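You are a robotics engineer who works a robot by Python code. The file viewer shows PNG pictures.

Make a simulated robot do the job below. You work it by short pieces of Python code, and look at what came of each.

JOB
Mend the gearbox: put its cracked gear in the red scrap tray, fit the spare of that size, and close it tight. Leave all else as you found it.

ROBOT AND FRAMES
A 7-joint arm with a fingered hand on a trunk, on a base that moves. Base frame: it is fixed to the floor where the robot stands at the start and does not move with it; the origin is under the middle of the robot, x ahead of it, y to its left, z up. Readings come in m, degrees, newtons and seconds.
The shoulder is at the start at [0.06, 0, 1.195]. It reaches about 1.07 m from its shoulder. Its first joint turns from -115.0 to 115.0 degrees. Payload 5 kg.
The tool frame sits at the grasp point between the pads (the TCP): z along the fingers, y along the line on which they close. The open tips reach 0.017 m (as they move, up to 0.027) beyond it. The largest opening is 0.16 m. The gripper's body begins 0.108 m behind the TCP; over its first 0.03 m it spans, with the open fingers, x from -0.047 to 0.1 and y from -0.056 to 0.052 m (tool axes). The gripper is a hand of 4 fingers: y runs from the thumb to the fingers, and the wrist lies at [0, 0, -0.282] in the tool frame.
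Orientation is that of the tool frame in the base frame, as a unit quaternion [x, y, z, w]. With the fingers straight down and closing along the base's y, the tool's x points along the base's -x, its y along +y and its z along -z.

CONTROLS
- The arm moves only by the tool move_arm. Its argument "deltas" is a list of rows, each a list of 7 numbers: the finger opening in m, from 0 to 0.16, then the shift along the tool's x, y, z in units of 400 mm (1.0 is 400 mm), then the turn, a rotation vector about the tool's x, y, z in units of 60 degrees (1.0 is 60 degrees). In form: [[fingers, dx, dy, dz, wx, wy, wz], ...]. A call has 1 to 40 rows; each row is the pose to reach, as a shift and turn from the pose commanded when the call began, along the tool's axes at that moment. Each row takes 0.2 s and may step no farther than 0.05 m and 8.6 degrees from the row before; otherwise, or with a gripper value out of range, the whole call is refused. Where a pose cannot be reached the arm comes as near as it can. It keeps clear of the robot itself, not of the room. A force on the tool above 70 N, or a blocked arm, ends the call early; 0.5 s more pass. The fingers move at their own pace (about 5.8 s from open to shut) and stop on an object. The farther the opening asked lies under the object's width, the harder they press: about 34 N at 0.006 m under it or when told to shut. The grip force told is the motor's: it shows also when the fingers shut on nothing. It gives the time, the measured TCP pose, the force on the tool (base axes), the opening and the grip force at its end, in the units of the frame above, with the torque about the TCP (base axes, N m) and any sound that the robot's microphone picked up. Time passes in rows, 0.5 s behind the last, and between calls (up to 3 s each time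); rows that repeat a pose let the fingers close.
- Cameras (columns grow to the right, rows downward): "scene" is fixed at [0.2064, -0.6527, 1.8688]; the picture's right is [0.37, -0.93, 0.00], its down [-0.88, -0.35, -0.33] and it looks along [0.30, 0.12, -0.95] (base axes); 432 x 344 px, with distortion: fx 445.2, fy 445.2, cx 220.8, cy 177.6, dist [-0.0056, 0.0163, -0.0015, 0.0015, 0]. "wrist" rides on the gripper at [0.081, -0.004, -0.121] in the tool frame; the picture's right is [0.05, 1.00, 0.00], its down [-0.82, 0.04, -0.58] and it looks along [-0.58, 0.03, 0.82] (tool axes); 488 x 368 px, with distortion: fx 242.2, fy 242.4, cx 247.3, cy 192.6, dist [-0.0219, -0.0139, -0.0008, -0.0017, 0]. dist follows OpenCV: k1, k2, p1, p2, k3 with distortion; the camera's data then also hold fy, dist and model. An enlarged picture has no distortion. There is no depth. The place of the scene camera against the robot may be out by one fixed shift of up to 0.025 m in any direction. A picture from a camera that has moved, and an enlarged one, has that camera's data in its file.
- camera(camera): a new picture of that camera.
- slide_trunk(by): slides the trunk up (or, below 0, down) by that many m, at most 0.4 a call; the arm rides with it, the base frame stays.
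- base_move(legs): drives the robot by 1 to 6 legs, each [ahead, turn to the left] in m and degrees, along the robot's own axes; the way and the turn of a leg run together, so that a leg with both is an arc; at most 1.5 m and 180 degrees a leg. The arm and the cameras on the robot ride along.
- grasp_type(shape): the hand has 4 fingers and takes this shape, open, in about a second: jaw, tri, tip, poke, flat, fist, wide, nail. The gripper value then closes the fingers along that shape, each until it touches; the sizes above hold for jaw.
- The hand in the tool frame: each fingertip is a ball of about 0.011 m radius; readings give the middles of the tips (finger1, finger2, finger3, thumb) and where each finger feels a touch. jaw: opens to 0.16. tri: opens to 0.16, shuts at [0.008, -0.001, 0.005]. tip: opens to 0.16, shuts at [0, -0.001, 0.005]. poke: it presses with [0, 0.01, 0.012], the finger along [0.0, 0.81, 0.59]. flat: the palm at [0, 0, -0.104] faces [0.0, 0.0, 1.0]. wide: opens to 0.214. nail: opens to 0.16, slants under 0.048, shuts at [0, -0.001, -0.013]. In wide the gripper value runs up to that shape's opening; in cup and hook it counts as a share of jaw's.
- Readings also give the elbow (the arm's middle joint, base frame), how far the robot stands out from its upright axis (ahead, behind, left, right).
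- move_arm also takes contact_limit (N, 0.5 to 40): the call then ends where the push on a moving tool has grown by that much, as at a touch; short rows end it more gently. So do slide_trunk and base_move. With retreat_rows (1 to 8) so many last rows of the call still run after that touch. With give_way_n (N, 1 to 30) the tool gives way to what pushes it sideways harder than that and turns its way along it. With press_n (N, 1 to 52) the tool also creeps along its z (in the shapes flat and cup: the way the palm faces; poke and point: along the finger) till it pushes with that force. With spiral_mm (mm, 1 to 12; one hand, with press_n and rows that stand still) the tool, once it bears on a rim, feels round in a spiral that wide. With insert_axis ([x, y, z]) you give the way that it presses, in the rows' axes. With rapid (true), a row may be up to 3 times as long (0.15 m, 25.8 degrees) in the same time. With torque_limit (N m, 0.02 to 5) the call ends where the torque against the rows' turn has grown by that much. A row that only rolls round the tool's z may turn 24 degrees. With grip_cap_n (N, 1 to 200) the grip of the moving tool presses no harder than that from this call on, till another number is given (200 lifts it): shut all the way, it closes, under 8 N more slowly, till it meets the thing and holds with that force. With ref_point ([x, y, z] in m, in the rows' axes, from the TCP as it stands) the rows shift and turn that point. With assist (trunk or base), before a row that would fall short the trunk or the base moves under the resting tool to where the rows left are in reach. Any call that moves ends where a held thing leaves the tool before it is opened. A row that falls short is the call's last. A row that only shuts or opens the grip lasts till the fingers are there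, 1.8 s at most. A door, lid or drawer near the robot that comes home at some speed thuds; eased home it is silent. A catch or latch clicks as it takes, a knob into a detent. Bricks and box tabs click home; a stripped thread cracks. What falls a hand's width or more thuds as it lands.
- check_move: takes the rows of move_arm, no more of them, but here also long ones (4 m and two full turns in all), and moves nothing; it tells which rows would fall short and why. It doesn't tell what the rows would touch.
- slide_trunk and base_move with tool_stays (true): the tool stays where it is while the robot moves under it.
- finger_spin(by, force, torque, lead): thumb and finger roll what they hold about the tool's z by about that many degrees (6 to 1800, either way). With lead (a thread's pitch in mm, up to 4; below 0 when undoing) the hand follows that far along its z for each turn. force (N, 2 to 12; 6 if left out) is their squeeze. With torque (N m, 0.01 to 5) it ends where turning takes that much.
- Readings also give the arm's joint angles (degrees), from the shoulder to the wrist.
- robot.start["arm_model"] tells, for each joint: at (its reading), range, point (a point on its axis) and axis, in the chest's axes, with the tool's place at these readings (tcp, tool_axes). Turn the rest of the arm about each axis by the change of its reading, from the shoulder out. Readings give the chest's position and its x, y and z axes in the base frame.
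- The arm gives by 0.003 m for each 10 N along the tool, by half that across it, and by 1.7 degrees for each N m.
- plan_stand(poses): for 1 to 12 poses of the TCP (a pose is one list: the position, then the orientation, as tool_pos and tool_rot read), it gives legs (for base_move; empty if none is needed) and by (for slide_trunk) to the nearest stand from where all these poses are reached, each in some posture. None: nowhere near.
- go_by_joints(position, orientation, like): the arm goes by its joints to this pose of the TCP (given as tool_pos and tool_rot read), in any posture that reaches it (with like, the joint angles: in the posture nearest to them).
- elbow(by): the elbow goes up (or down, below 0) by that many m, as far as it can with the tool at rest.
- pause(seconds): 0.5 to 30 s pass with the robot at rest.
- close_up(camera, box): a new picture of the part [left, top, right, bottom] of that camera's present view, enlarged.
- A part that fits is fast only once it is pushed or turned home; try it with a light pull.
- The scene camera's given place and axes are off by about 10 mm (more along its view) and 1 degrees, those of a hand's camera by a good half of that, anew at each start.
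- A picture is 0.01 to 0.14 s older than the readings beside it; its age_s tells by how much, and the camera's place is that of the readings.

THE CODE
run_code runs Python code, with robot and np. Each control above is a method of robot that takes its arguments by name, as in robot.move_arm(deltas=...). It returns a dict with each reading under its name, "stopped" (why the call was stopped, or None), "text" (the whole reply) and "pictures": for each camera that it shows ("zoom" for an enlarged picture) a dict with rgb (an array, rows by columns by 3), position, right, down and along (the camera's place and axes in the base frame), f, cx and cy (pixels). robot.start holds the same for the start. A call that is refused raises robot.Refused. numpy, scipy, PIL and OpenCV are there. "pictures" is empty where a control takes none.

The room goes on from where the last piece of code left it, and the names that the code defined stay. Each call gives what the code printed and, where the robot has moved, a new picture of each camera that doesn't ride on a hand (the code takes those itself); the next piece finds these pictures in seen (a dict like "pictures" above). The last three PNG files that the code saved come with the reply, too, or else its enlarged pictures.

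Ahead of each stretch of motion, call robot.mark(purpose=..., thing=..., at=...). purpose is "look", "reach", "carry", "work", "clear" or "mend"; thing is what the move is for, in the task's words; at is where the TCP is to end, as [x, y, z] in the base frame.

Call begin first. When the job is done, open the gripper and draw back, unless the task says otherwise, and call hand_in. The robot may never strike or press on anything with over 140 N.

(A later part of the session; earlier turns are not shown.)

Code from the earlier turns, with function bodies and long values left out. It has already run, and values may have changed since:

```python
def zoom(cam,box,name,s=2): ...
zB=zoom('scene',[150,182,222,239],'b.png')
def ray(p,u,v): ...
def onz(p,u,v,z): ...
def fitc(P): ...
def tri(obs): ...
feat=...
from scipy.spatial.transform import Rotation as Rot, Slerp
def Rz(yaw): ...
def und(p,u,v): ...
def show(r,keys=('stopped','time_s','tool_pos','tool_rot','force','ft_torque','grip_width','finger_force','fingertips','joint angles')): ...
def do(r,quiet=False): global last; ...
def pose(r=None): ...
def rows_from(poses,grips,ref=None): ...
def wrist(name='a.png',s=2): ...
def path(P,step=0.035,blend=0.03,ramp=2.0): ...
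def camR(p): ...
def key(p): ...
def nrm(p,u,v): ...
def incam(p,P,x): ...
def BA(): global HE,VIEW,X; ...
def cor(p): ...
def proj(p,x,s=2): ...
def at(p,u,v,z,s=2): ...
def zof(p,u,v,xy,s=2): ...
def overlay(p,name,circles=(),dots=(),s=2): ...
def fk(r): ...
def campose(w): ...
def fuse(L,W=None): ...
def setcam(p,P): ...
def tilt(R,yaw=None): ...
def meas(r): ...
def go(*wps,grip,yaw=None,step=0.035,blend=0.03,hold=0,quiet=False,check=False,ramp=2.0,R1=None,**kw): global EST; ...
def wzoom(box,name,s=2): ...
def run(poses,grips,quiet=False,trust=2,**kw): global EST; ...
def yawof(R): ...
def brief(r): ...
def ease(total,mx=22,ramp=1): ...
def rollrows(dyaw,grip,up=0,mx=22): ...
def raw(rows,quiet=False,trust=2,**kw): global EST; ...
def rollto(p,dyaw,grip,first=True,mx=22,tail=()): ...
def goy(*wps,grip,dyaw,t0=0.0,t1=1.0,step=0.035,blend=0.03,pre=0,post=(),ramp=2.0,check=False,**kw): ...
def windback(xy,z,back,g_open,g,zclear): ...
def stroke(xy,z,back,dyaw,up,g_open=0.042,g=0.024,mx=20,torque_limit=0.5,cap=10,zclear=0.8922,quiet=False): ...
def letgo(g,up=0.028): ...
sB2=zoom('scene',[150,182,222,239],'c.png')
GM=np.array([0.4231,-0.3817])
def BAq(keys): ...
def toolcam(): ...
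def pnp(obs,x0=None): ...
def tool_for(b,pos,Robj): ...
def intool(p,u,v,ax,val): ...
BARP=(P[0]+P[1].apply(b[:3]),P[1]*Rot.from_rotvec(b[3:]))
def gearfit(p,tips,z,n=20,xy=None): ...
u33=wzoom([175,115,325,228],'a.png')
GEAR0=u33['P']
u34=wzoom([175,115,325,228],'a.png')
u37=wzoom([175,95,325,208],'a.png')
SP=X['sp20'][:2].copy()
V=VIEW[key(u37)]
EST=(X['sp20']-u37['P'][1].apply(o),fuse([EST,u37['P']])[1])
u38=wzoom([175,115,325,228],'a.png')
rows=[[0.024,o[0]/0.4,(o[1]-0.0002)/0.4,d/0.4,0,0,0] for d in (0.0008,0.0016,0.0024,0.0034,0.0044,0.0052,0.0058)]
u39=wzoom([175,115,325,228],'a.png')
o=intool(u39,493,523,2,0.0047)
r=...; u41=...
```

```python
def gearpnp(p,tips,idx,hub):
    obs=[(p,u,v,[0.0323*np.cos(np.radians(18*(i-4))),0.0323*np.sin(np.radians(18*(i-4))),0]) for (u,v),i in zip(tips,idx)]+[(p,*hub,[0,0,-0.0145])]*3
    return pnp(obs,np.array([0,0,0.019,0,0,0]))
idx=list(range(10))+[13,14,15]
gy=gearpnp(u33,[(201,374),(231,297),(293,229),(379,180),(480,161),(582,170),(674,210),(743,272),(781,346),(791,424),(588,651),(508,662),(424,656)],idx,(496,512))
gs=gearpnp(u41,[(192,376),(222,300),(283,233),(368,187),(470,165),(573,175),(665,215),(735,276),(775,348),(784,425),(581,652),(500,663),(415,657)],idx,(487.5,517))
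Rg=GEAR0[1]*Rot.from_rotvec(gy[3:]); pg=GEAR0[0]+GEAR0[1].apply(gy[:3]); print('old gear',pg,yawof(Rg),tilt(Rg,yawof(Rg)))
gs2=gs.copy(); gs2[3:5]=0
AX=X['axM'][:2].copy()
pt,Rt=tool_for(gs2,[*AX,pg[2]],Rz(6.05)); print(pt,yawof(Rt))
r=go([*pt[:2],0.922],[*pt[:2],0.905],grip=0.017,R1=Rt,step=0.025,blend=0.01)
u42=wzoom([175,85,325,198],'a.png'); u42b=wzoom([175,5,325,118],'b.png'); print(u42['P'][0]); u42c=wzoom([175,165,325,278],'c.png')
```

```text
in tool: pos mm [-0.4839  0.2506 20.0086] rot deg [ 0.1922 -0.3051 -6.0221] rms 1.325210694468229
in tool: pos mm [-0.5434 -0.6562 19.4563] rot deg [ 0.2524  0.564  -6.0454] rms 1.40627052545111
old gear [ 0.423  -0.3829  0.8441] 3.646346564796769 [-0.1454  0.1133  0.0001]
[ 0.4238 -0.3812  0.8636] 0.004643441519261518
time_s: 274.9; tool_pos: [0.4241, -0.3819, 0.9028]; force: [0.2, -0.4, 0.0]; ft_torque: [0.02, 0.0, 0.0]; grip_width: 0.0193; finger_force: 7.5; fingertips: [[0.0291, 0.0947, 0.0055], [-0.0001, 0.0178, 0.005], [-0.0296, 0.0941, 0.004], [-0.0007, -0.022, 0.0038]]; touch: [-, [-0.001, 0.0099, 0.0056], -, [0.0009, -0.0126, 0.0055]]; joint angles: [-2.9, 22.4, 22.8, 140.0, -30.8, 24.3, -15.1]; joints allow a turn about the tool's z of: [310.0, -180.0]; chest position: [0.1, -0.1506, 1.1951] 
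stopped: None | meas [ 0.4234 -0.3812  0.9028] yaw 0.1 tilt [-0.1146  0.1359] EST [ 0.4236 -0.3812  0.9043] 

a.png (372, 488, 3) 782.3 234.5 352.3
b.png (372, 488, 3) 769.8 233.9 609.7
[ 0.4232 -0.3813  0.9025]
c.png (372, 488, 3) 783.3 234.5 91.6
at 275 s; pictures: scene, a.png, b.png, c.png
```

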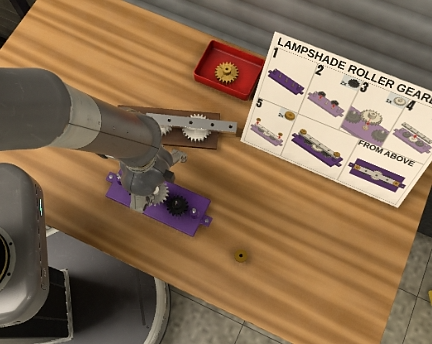

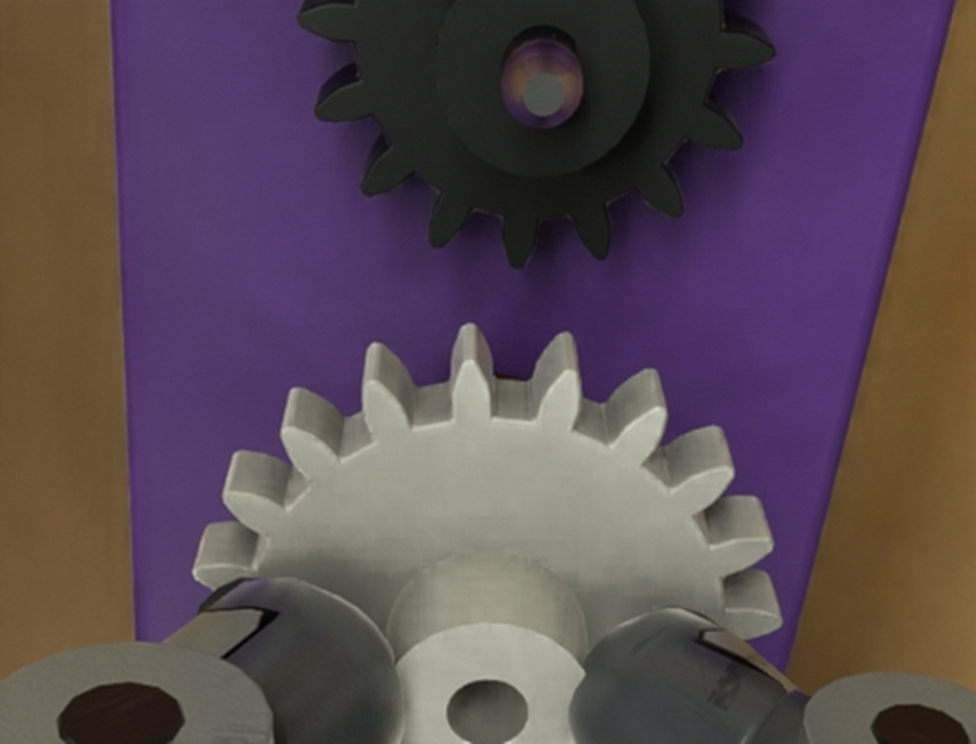

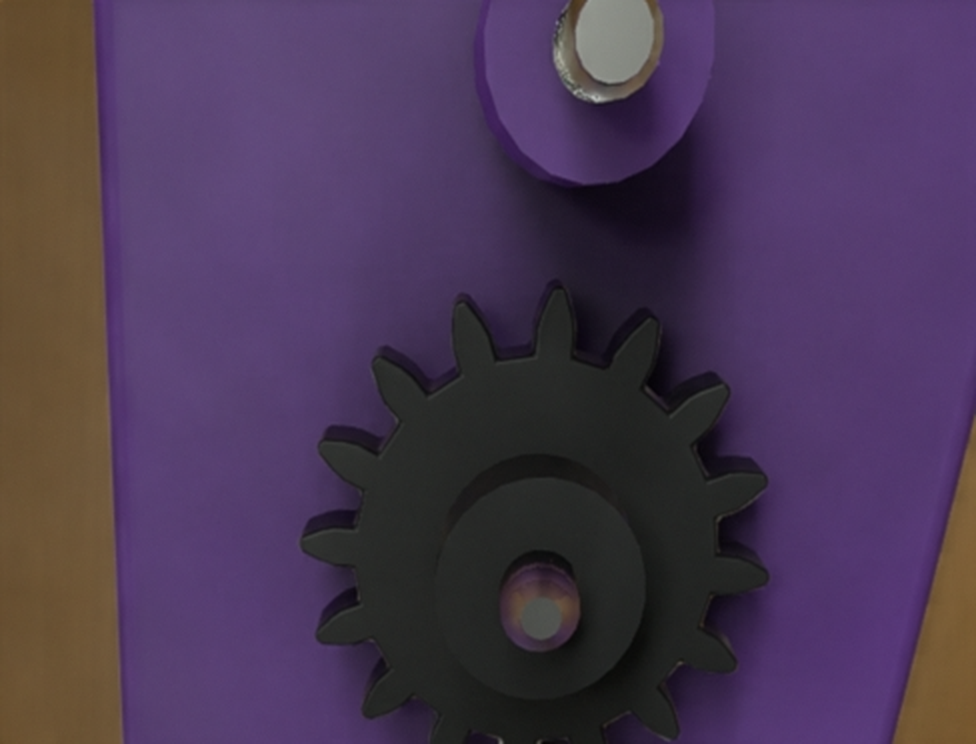

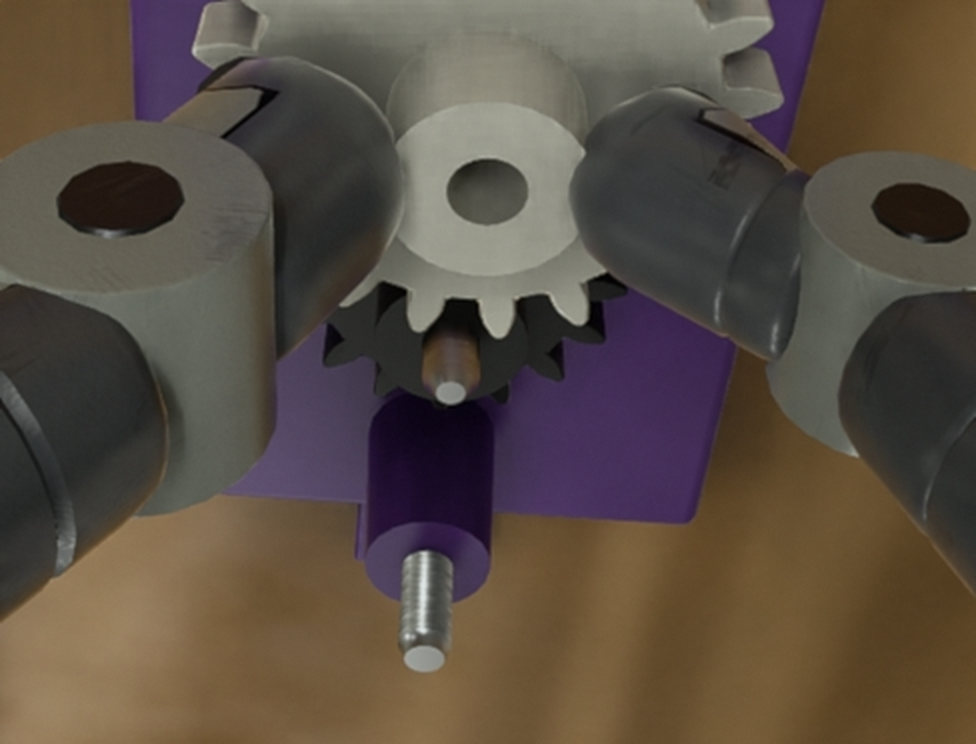

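```python
from scipy.optimize import brentq
f_=lambda z:np.linalg.norm(intool(u42,543.5,95,2,z)-intool(u42c,449.5,392,2,z))-0.1084
h=brentq(f_,0,0.08); aL,aR=intool(u42,543.5,95,2,h),intool(u42c,449.5,392,2,h); am_=(aL+aR)/2; print(h,am_,intool(u42c,424.5,658,2,h-0.009)-am_)
hub=intool(u41,487.5,517,2,0.0047); print(hub,gs[:3])
d=am_[:2]-(hub[:2]+gs[:2])/2; print('correction',d)
EST=fuse([EST,u42['P']],[1,2])
zs=[0.001,0.003,0.005,0.007,0.009,0.011,0.014,0.017,0.020,0.023,0.026]
r=raw([[0.017,d[0]/0.4,d[1]/0.4,z/0.4,0,0,0] for z in zs],contact_limit=4)
u43=wzoom([175,105,325,218],'a.png'); print(u43['P'][0]); zoom('scene',[135,170,207,227],'b.png');
```

```text
0.033999505762615956 [-0.0011 -0.0002  0.034 ] [-0.0997 -0.004  -0.009 ]
[-0.0002 -0.0006  0.0047] [-0.0005 -0.0007  0.0195]
correction [-0.0007  0.0004]
time_s: 277.4; tool_pos: [0.4241, -0.3822, 0.8786]; force: [-0.1, 0.3, -1.3]; ft_torque: [0.03, -0.03, 0.01]; grip_width: 0.0192; finger_force: 7.4; fingertips: [[0.0291, 0.0947, 0.0055], [-0.0001, 0.0178, 0.005], [-0.0296, 0.0941, 0.004], [-0.0007, -0.022, 0.0038]]; touch: [-, [-0.0017, 0.0102, 0.0061], -, [0.0008, -0.012, 0.0053]]; joint angles: [-7.0, 26.2, 18.3, 139.7, -33.6, 19.8, -10.2]; joints allow a turn about the tool's z of: [290.0, -190.0]; chest position: [0.1001, -0.1507, 1.195] 
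stopped: None | meas [ 0.4237 -0.3819  0.8785] yaw 0.0 tilt [-0.1692  0.0802] EST [ 0.4237 -0.382   0.8776] 

a.png (372, 488, 3) 784.3 234.5 287.4
[ 0.4236 -0.3818  0.8783]
b.png (343, 432, 3) 2668.0 514.7 46.0
at 277 s; pictures: scene, a.png, b.png
```

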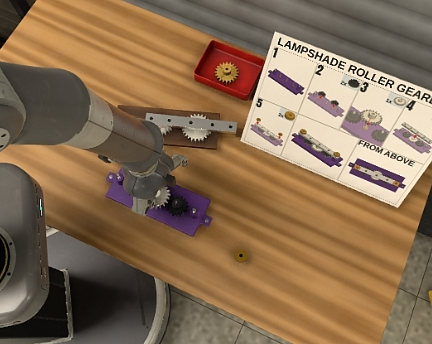

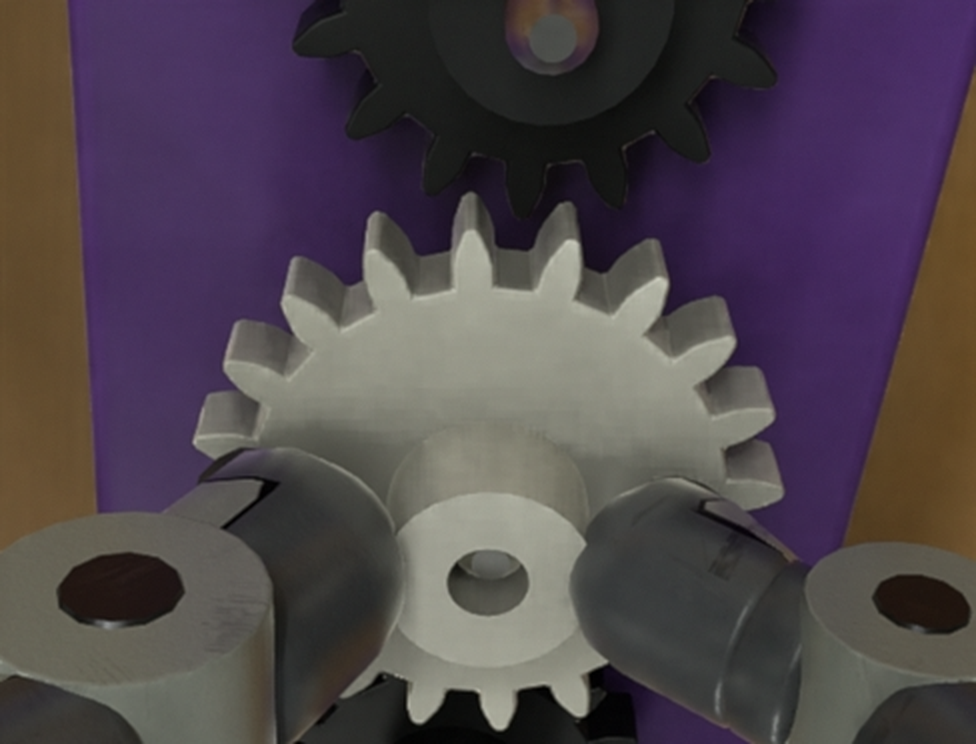

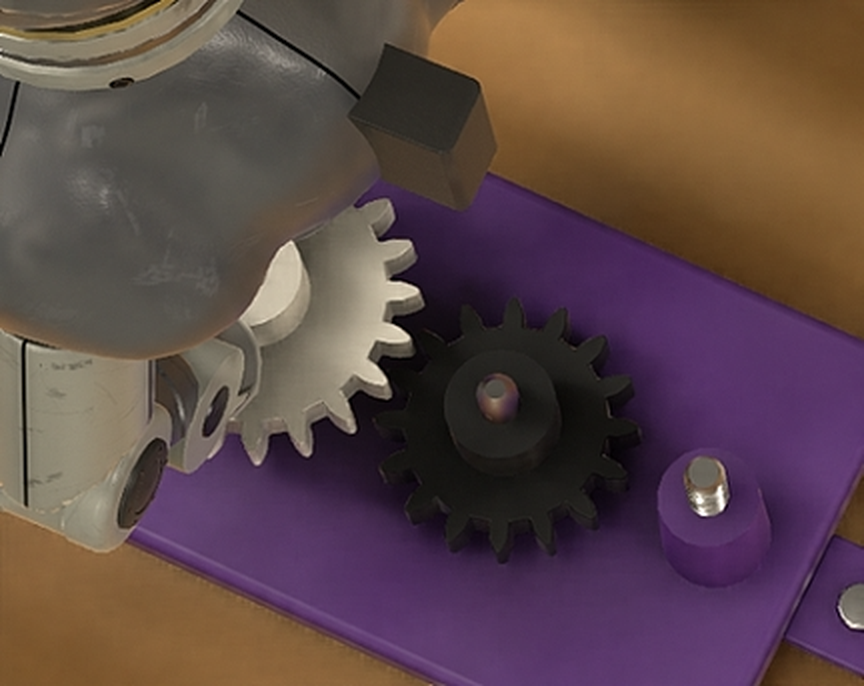

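```python
r=raw([[0.017,0,0,z/0.4,0,0,0] for z in np.arange(0.002,0.0181,0.002)],contact_limit=4)
u44=wzoom([175,105,325,218],'a.png'); print(u44['P'][0]); zoom('scene',[135,170,207,227],'b.png');
```

```text
time_s: 279.7; tool_pos: [0.4233, -0.3814, 0.8654]; force: [-0.6, -1.1, 1.3]; ft_torque: [0.0, 0.01, -0.02]; grip_width: 0.0191; finger_force: 8.2; fingertips: [[0.0291, 0.0947, 0.0055], [-0.0001, 0.0178, 0.005], [-0.0296, 0.0941, 0.004], [-0.0007, -0.022, 0.0038]]; touch: [-, [-0.0004, 0.0104, 0.0054], -, [0.0013, -0.0123, 0.0046]]; joint angles: [-9.4, 28.5, 15.6, 139.4, -34.7, 17.3, -7.9]; joints allow a turn about the tool's z of: [290.0, -190.0]; chest position: [0.0999, -0.1506, 1.195]; stopped in row 9: the force on the tool changed by as much as was asked; the commanded pose now lies on the row's line, as far along as the tool got 
stopped: stopped in row 9: the force on the tool changed by as much as was asked; the commanded pose now lies on the row's line, as far along as the tool got | meas [ 0.4229 -0.3815  0.8647] yaw -0.0 tilt [-0.1751  0.082 ] EST [ 0.4229 -0.3815  0.8647] 

a.png (372, 488, 3) 784.3 234.5 287.4
[ 0.4225 -0.3816  0.8643]
b.png (343, 432, 3) 2668.0 514.7 46.0
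at 280 s; pictures: scene, a.png, b.png
```

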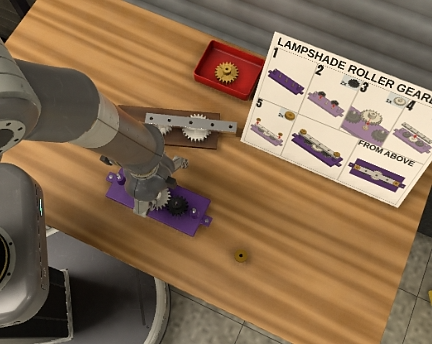

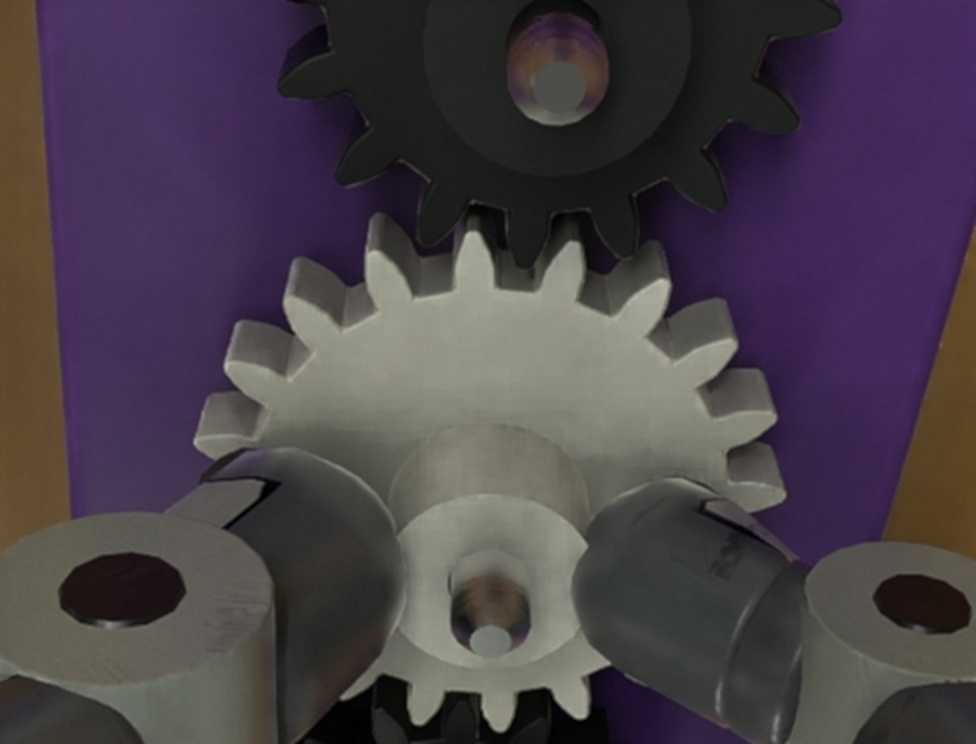

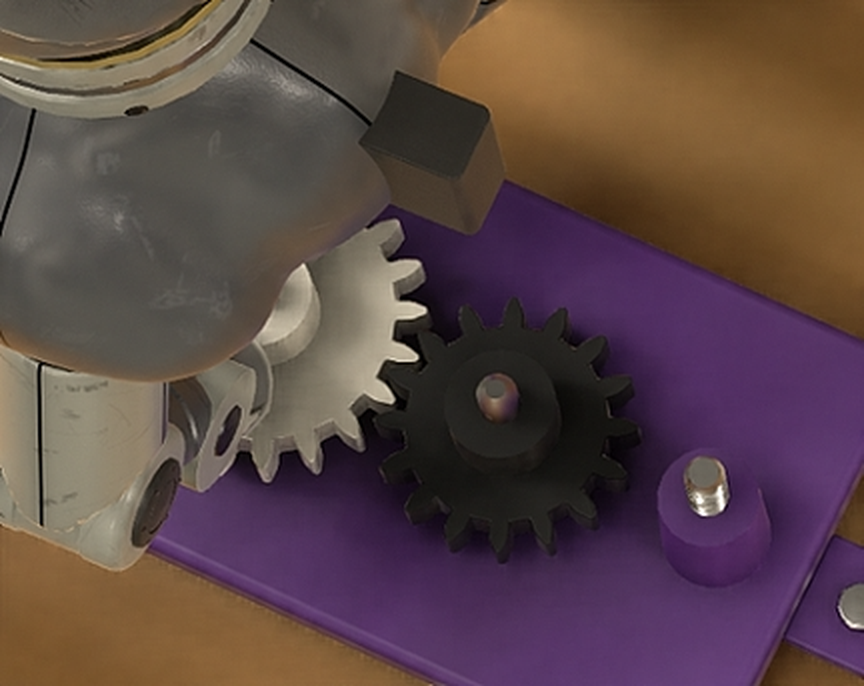

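```python
robot.mark(purpose='clear',thing='spare gear',at=[*GM,0.912])
r=raw([[0.029,0,0,-0.0005/0.4,0,0,0]]*2+[[0.029,0,0,-d/0.4,0,0,0] for d in (0.002,0.012,0.030,0.048)],quiet=True)
robot.mark(purpose='reach',thing='top bar of the gearbox',at=[0.625,-0.381,0.863])
do(robot.grasp_type(shape='jaw'),True)
RB=Rz(16.2)*Rot.from_rotvec([np.radians(-3.8),0,0]); pb=BARP[0]
r=go([*pb[:2],0.912],[*pb[:2],0.89],grip=0.044,R1=RB,step=0.0125,blend=0.015)
u45=wzoom([175,75,325,188],'a.png'); u45b=wzoom([195,225,297,302],'b.png'); sN=zoom('scene',[120,166,192,223],'c.png')
```

```text
time_s: 287.4; tool_pos: [0.6271, -0.3795, 0.8917]; force: [0.1, 0.1, -0.6]; ft_torque: [-0.03, 0.01, -0.01]; grip_width: 0.0438; finger_force: 0.0; fingertips: [[0.0308, 0.0331, 0.0062], [-0.0001, 0.0313, 0.0055], [-0.0301, 0.0325, 0.0057], [0.0004, -0.0349, 0.0036]]; joint angles: [-13.2, 40.0, 26.3, 110.4, -36.3, 37.7, -25.9]; joints allow a turn about the tool's z of: [290.0, -160.0]; chest position: [0.0999, -0.1504, 1.195] 
stopped: None | meas [ 0.6263 -0.3801  0.8912] yaw 16.1 tilt [ 1.2435 -3.7113] EST [ 0.6254 -0.3809  0.8904] 

a.png (372, 488, 3) 781.8 234.4 384.9
b.png (372, 488, 3) 1150.3 249.6 -152.7
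c.png (343, 432, 3) 2664.9 604.3 69.9
at 287 s; pictures: scene, a.png, b.png, c.png
```

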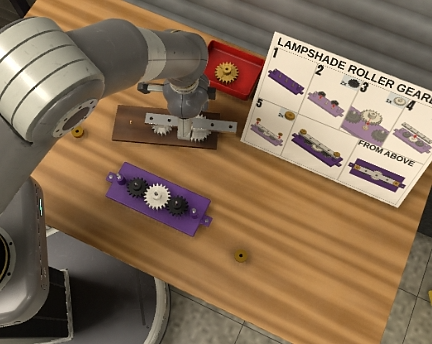

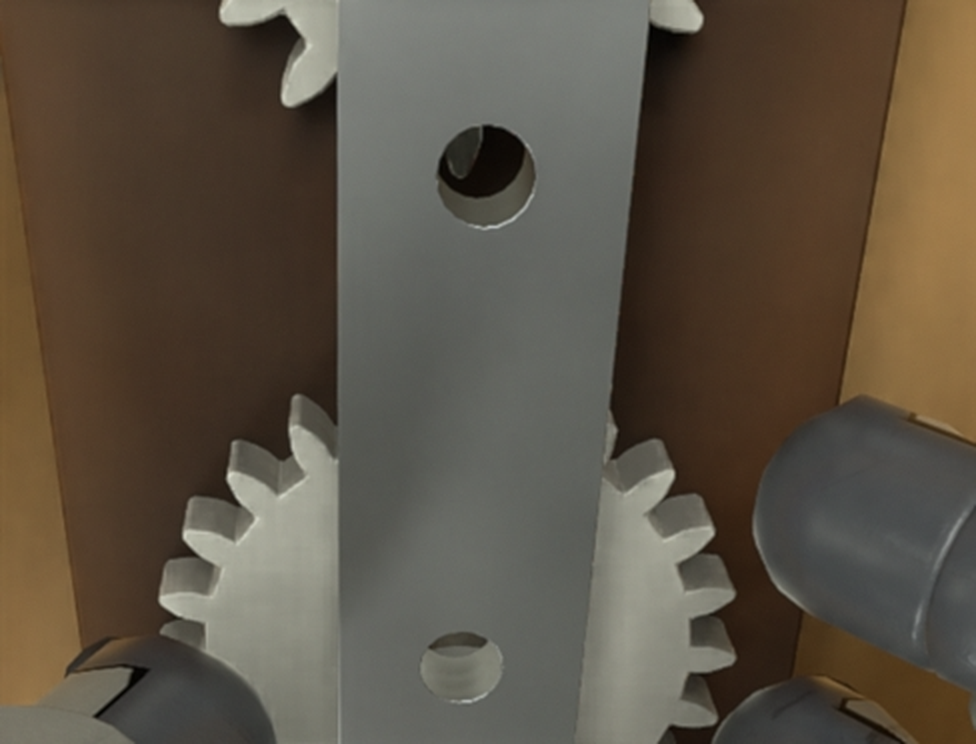

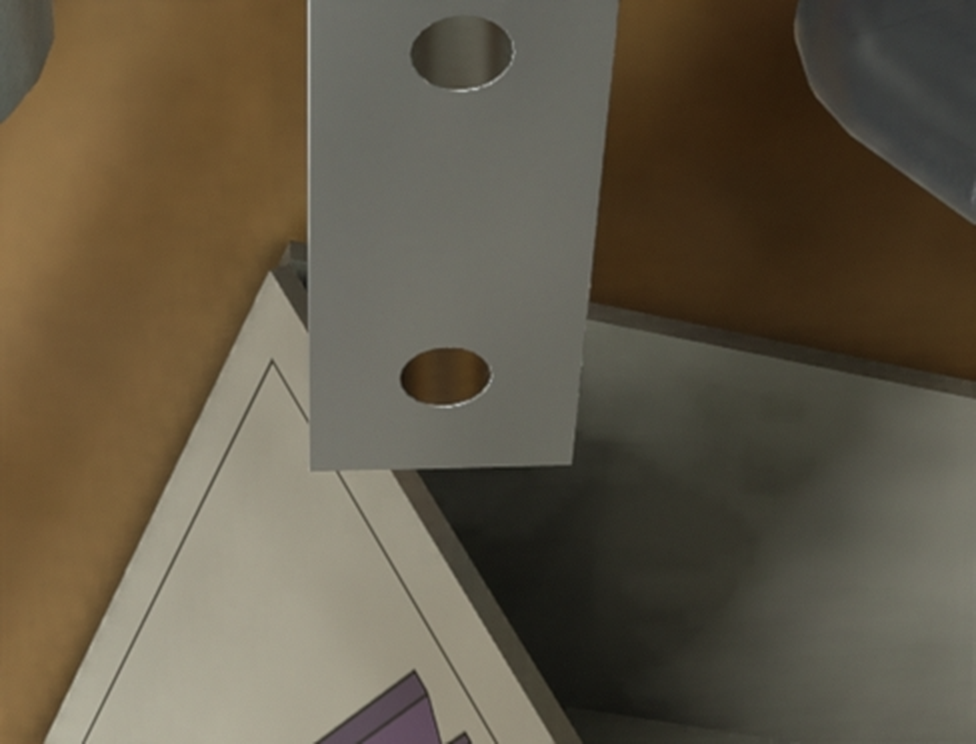

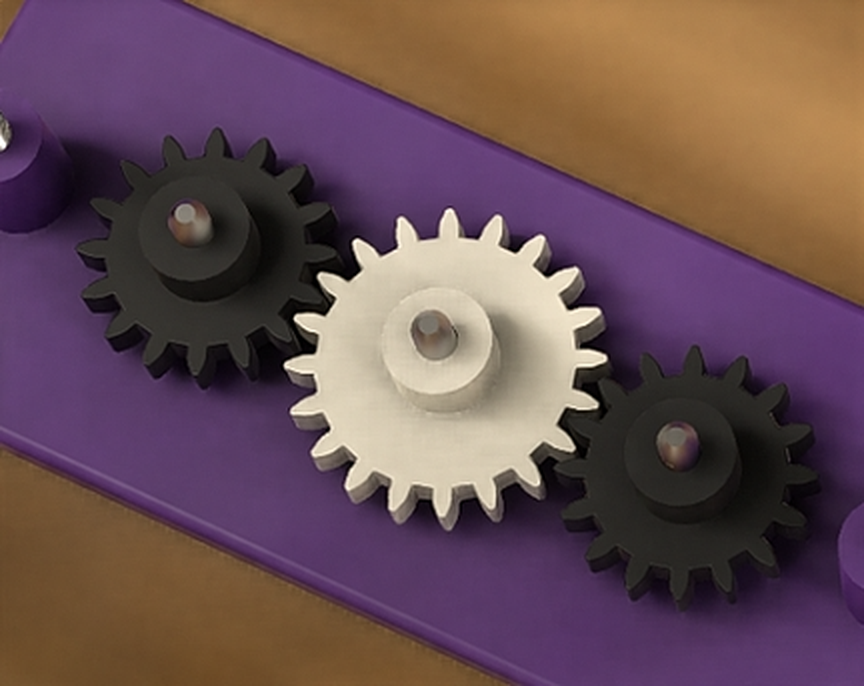

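```python
b=pnp([(u45,486.5,176.5,[0.0542,0,0]),(u45,462,667.5,[0,0,0]),(u45b,463,53.5,[-0.0542,0,0]),(u45b,446.5,377.5,[-0.0999,0,0]),(u45b,310,471,[-0.1148,-0.014,0]),(u45b,572,464,[-0.1148,0.014,0])],np.array([0,0,0.03,0,0,0]))
EST=fuse([EST,u45['P']],[1,2]); pb=EST[0]+EST[1].apply(b[:3]); print(pb)
tgt=np.array([pb[0],pb[1],0.8638-0.005])-RB.apply([0,0,0.0045])
r=go(tgt,grip=0.044,R1=RB,step=0.008,quiet=True)
r=raw([[0.022,0,0,0,0,0,0]]*3,grip_cap_n=16)
robot.mark(purpose='carry',thing='top bar back onto the studs',at=[*GM,0.870])
p=EST[0]; r=go(p+[0,0,0.03],grip=0.022,R1=EST[1],step=0.008)
u46=wzoom([175,105,325,218],'a.png'); u46b=wzoom([195,240,297,317],'b.png')
```

```text
in tool: pos mm [-1.2173 -3.3422 27.4172] rot deg [ 3.9547 -0.1646 -0.2216] rms 0.39257214103446125
[ 0.6249 -0.382   0.8633]
time_s: 290.6; tool_pos: [0.6245, -0.3844, 0.8619]; force: [-0.3, 0.9, 0.8]; mean force: [0.1, -0.14, 0.1]; ft_torque: [0.01, 0.0, -0.04]; grip_width: 0.0261; finger_force: 15.9; fingertips: [[0.0297, 0.022, 0.0054], [-0.0004, 0.0218, 0.0066], [-0.0294, 0.0221, 0.0062], [0.0001, -0.0238, 0.0028]]; touch: [[0.0305, 0.0146, 0.0058], [0.0001, 0.0144, 0.0046], [-0.0302, 0.0138, 0.0051], [0.0001, -0.0144, 0.0043]]; joint angles: [-14.3, 43.0, 24.3, 110.1, -37.2, 34.3, -24.0]; joints allow a turn about the tool's z of: [290.0, -160.0]; chest position: [0.1001, -0.1506, 1.195] 
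stopped: None | meas [ 0.6242 -0.3845  0.8622] yaw 16.0 tilt [ 1.2363 -3.7448] EST [ 0.6244 -0.3833  0.8628] 

time_s: 292.2; tool_pos: [0.6241, -0.3825, 0.8934]; force: [-0.2, -0.7, -1.8]; ft_torque: [-0.04, -0.04, -0.04]; grip_width: 0.0261; finger_force: 16.0; fingertips: [[0.0297, 0.022, 0.0054], [-0.0004, 0.0218, 0.0066], [-0.0294, 0.0221, 0.0062], [0.0001, -0.0238, 0.0028]]; touch: [[0.0305, 0.0146, 0.0045], [-0.0005, 0.0139, 0.0056], [-0.0299, 0.0136, 0.005], [-0.0001, -0.0137, 0.0044]]; joint angles: [-12.7, 39.5, 26.4, 110.9, -36.0, 37.6, -26.4]; joints allow a turn about the tool's z of: [290.0, -160.0]; chest position: [0.0999, -0.1507, 1.195] 
stopped: None | meas [ 0.6231 -0.3827  0.8931] yaw 16.0 tilt [ 1.2543 -3.7395] EST [ 0.624  -0.3831  0.8929] 

a.png (372, 488, 3) 784.3 234.5 287.4
b.png (372, 488, 3) 1148.2 249.1 -224.0
at 292 s; pictures: scene, a.png, b.png
```

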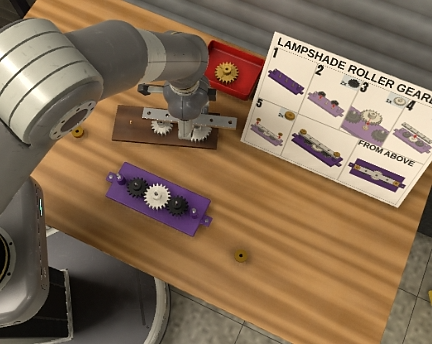

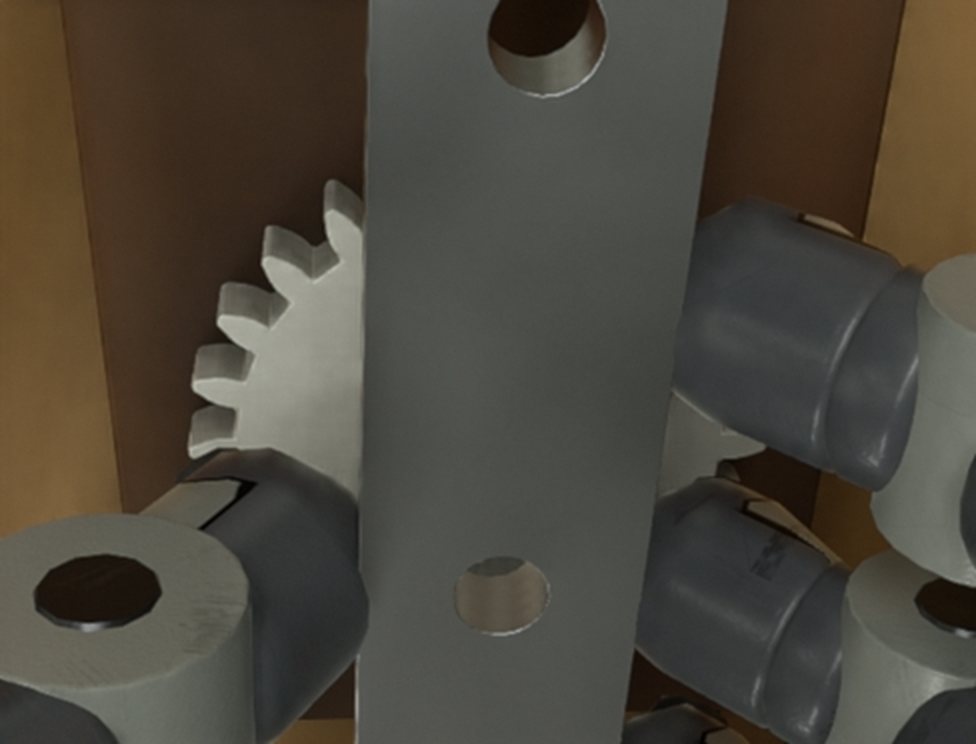

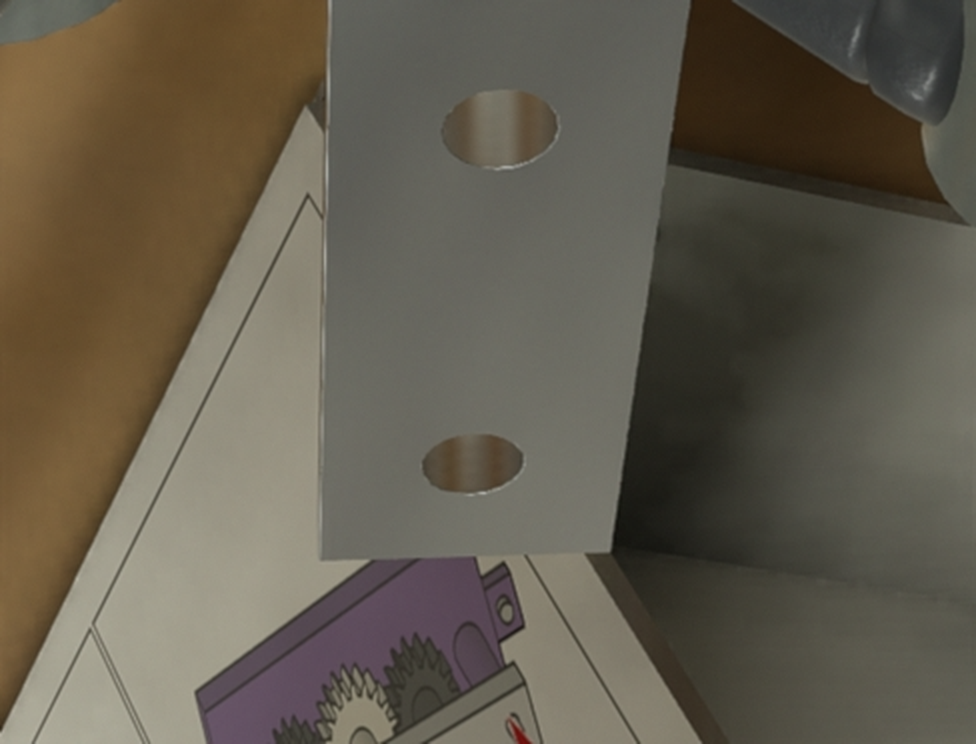

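```python
b=pnp([(u46,547,36,[0.0542,0,0]),(u46,502,595.5,[0,0,0]),(u46b,501,129,[-0.0542,0,0]),(u46b,473,463.5,[-0.0999,0,0]),(u46b,322,560,[-0.1148,-0.014,0]),(u46b,611,552,[-0.1148,0.014,0])])
SL=X['nutL'][:2]; SR=(X['nutR'][:2]+X['studR'][:2])/2; CB=(SL+SR)/2; YAW=np.degrees(np.arctan2(*(SL-SR)[::-1]))-90; print(SL,SR,CB,YAW)
pt,Rt=tool_for(b,[*CB,0.8705],Rz(YAW)); print(pt)
r=go(EST[0]+[-0.02,0,0.015],[*pt[:2],0.908],pt+[0,0,0.024],grip=0.022,R1=Rt,step=0.02,blend=0.012)
u47=wzoom([175,95,325,208],'d.png'); u47b=wzoom([195,240,297,317],'b.png'); u47c=wzoom([200,0,330,98],'a.png'); s47=zoom('scene',[150,182,222,239],'c.png')
```

```text
in tool: pos mm [ 1.8317  0.6253 -0.302 ] rot deg [ 3.7947 -0.3857  0.2462] rms 0.7950712090547546
[ 0.427  -0.2819] [ 0.4191 -0.4815] [ 0.423  -0.3817] -2.2613230869877015
[ 0.4224 -0.3835  0.8701]
time_s: 295.3; tool_pos: [0.4219, -0.3847, 0.895]; force: [0.5, 1.0, -1.6]; ft_torque: [-0.04, -0.01, 0.02]; grip_width: 0.0261; finger_force: 16.0; fingertips: [[0.0297, 0.022, 0.0054], [-0.0004, 0.0218, 0.0066], [-0.0294, 0.0221, 0.0062], [0.0001, -0.0238, 0.0028]]; touch: [[0.03, 0.0139, 0.0045], [0.0001, 0.0146, 0.0047], [-0.0296, 0.0141, 0.0048], [0.0004, -0.0137, 0.0048]]; joint angles: [-0.8, 22.9, 21.8, 142.2, -27.5, 16.9, -15.3]; joints allow a turn about the tool's z of: [290.0, -190.0]; chest position: [0.1001, -0.1507, 1.195] 
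stopped: None | meas [ 0.4216 -0.3846  0.8944] yaw -2.0 tilt [ 0.51   -3.8661] EST [ 0.4221 -0.3838  0.8942] 

d.png (372, 488, 3) 783.3 234.5 320.0
b.png (372, 488, 3) 1148.2 249.1 -224.0
a.png (372, 488, 3) 879.4 176.3 716.6
c.png (343, 432, 3) 2668.0 425.0 -26.0
at 295 s; pictures: scene, b.png, a.png, c.png
```

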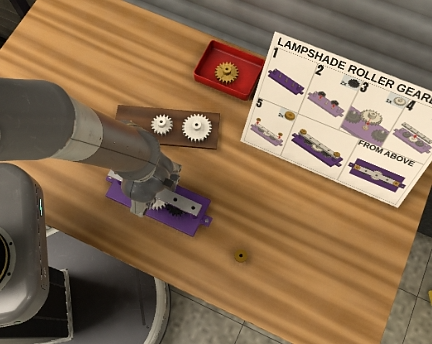

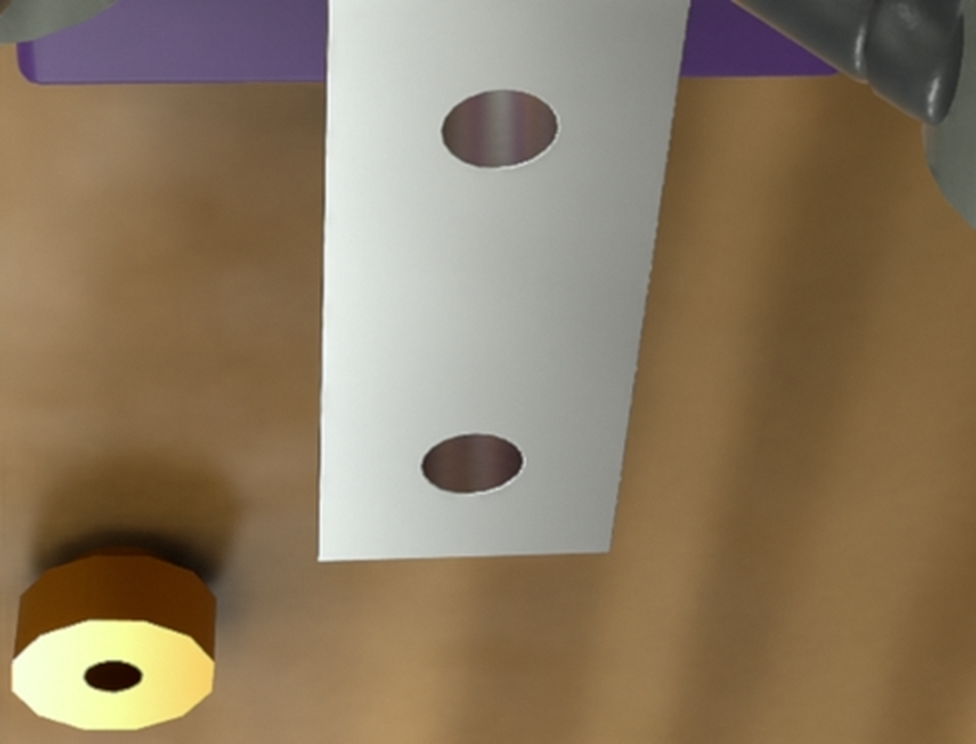

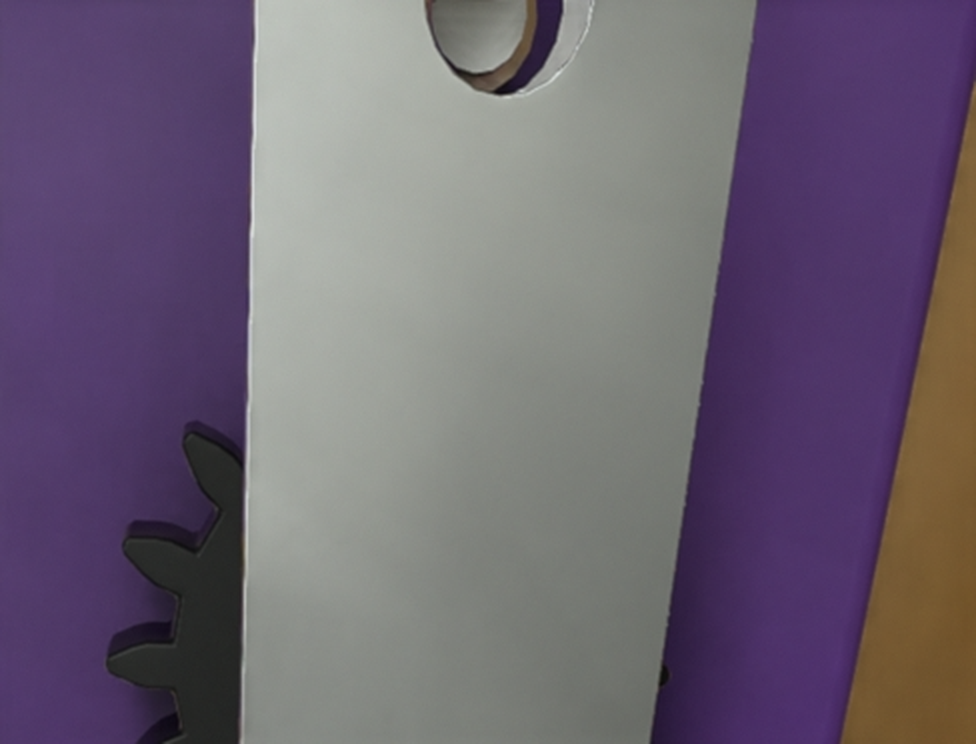

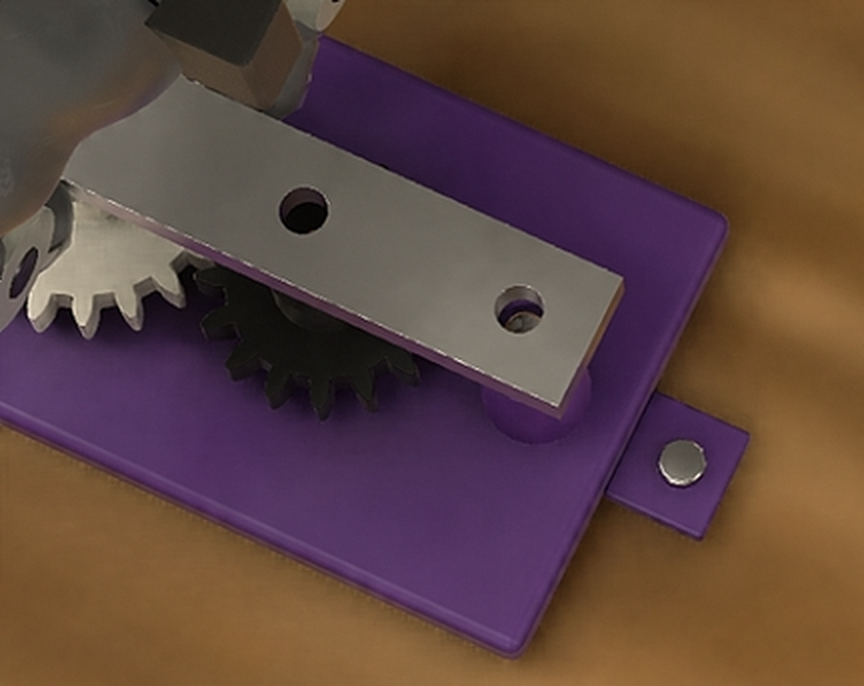

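```python
s47b=zoom('scene',[85,145,157,202],'a.png'); u47=wzoom([175,95,325,208],'b.png')
```

```text
a.png (343, 432, 3) 2661.9 813.4 195.6
b.png (372, 488, 3) 783.3 234.5 320.0
at 295 s; pictures: a.png, b.png
```

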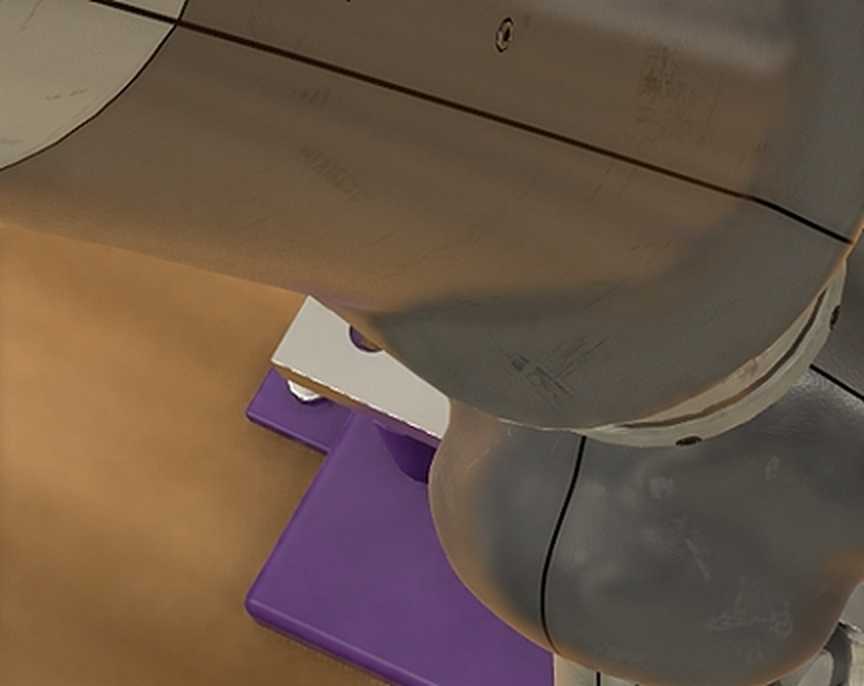

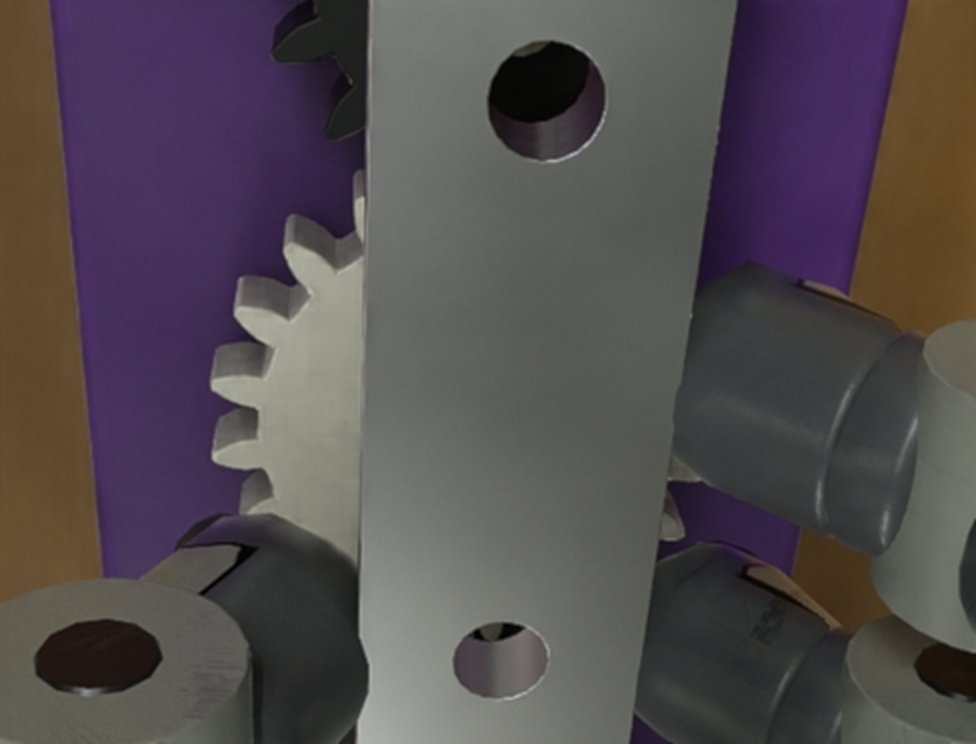

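```python
zb=0.8946
print('R hole',at(s47,519.5,309,zb)[:2]-at(sB2,525,327.5,0.8785)[:2],'hR',at(s47,304,210.5,zb)[:2]-at(zB,315.5,243.5,0.8704)[:2])
print('L corner',at(s47b,271,360,zb)[:2]-X['barNL'][:2])
print('L hole - stud (wrist)',at(u47c,509,0,zb)[:2]-at(u47c,481,0,0.8785)[:2], 'edge', (at(u47c,505,97,zb)[1]+0.0047)-(at(u47c,478,73,0.8785)[1]+0.003))
print(u47['P'][0],pt)
```

```text
R hole [-0.0007 -0.0001] hR [-0.0004 -0.0002]
L corner [-0.0001  0.0004]
L hole - stud (wrist) [-0.0004 -0.0012] edge -0.0001893520020092021
[ 0.422  -0.3845  0.8943] [ 0.4224 -0.3835  0.8701]
at 295 s; pictures: none, as the robot has not moved
```

```python
EST=fuse([EST,u47['P']],[1,2]); p=EST[0]+[0.0004,0.0001,0]
r=go(p-[0,0,0.002],p-[0,0,0.028],grip=0.022,R1=EST[1],step=0.0025,ramp=0,blend=0.001,contact_limit=5)
u48=wzoom([175,95,325,208],'a.png'); u48b=wzoom([195,240,297,317],'b.png'); s48=zoom('scene',[150,182,222,239],'c.png')
```

```text
time_s: 298.4; tool_pos: [0.4235, -0.3845, 0.8694]; force: [-0.3, -0.7, 0.2]; ft_torque: [-0.03, 0.02, -0.01]; grip_width: 0.0257; finger_force: 15.8; fingertips: [[0.0297, 0.022, 0.0054], [-0.0004, 0.0218, 0.0066], [-0.0294, 0.0221, 0.0062], [0.0001, -0.0238, 0.0028]]; touch: [[0.0294, 0.0137, 0.0047], [0.0001, 0.0138, 0.0056], [-0.0297, 0.0135, 0.0049], [0.0, -0.0139, 0.0033]]; joint angles: [-6.4, 26.8, 16.2, 141.6, -29.4, 12.2, -10.8]; joints allow a turn about the tool's z of: [290.0, -190.0]; chest position: [0.0999, -0.1506, 1.195]; stopped in row 12: the force on the tool changed by as much as was asked; the commanded pose now lies on the row's line, as far along as the tool got 
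stopped: stopped in row 12: the force on the tool changed by as much as was asked; the commanded pose now lies on the row's line, as far along as the tool got | meas [ 0.4237 -0.3842  0.8697] yaw -1.9 tilt [ 0.3767 -3.9149] EST [ 0.4237 -0.3842  0.8697] 

a.png (372, 488, 3) 783.3 234.5 320.0
b.png (372, 488, 3) 1148.2 249.1 -224.0
c.png (343, 432, 3) 2668.0 425.0 -26.0
at 298 s; pictures: scene, a.png, b.png, c.png
```

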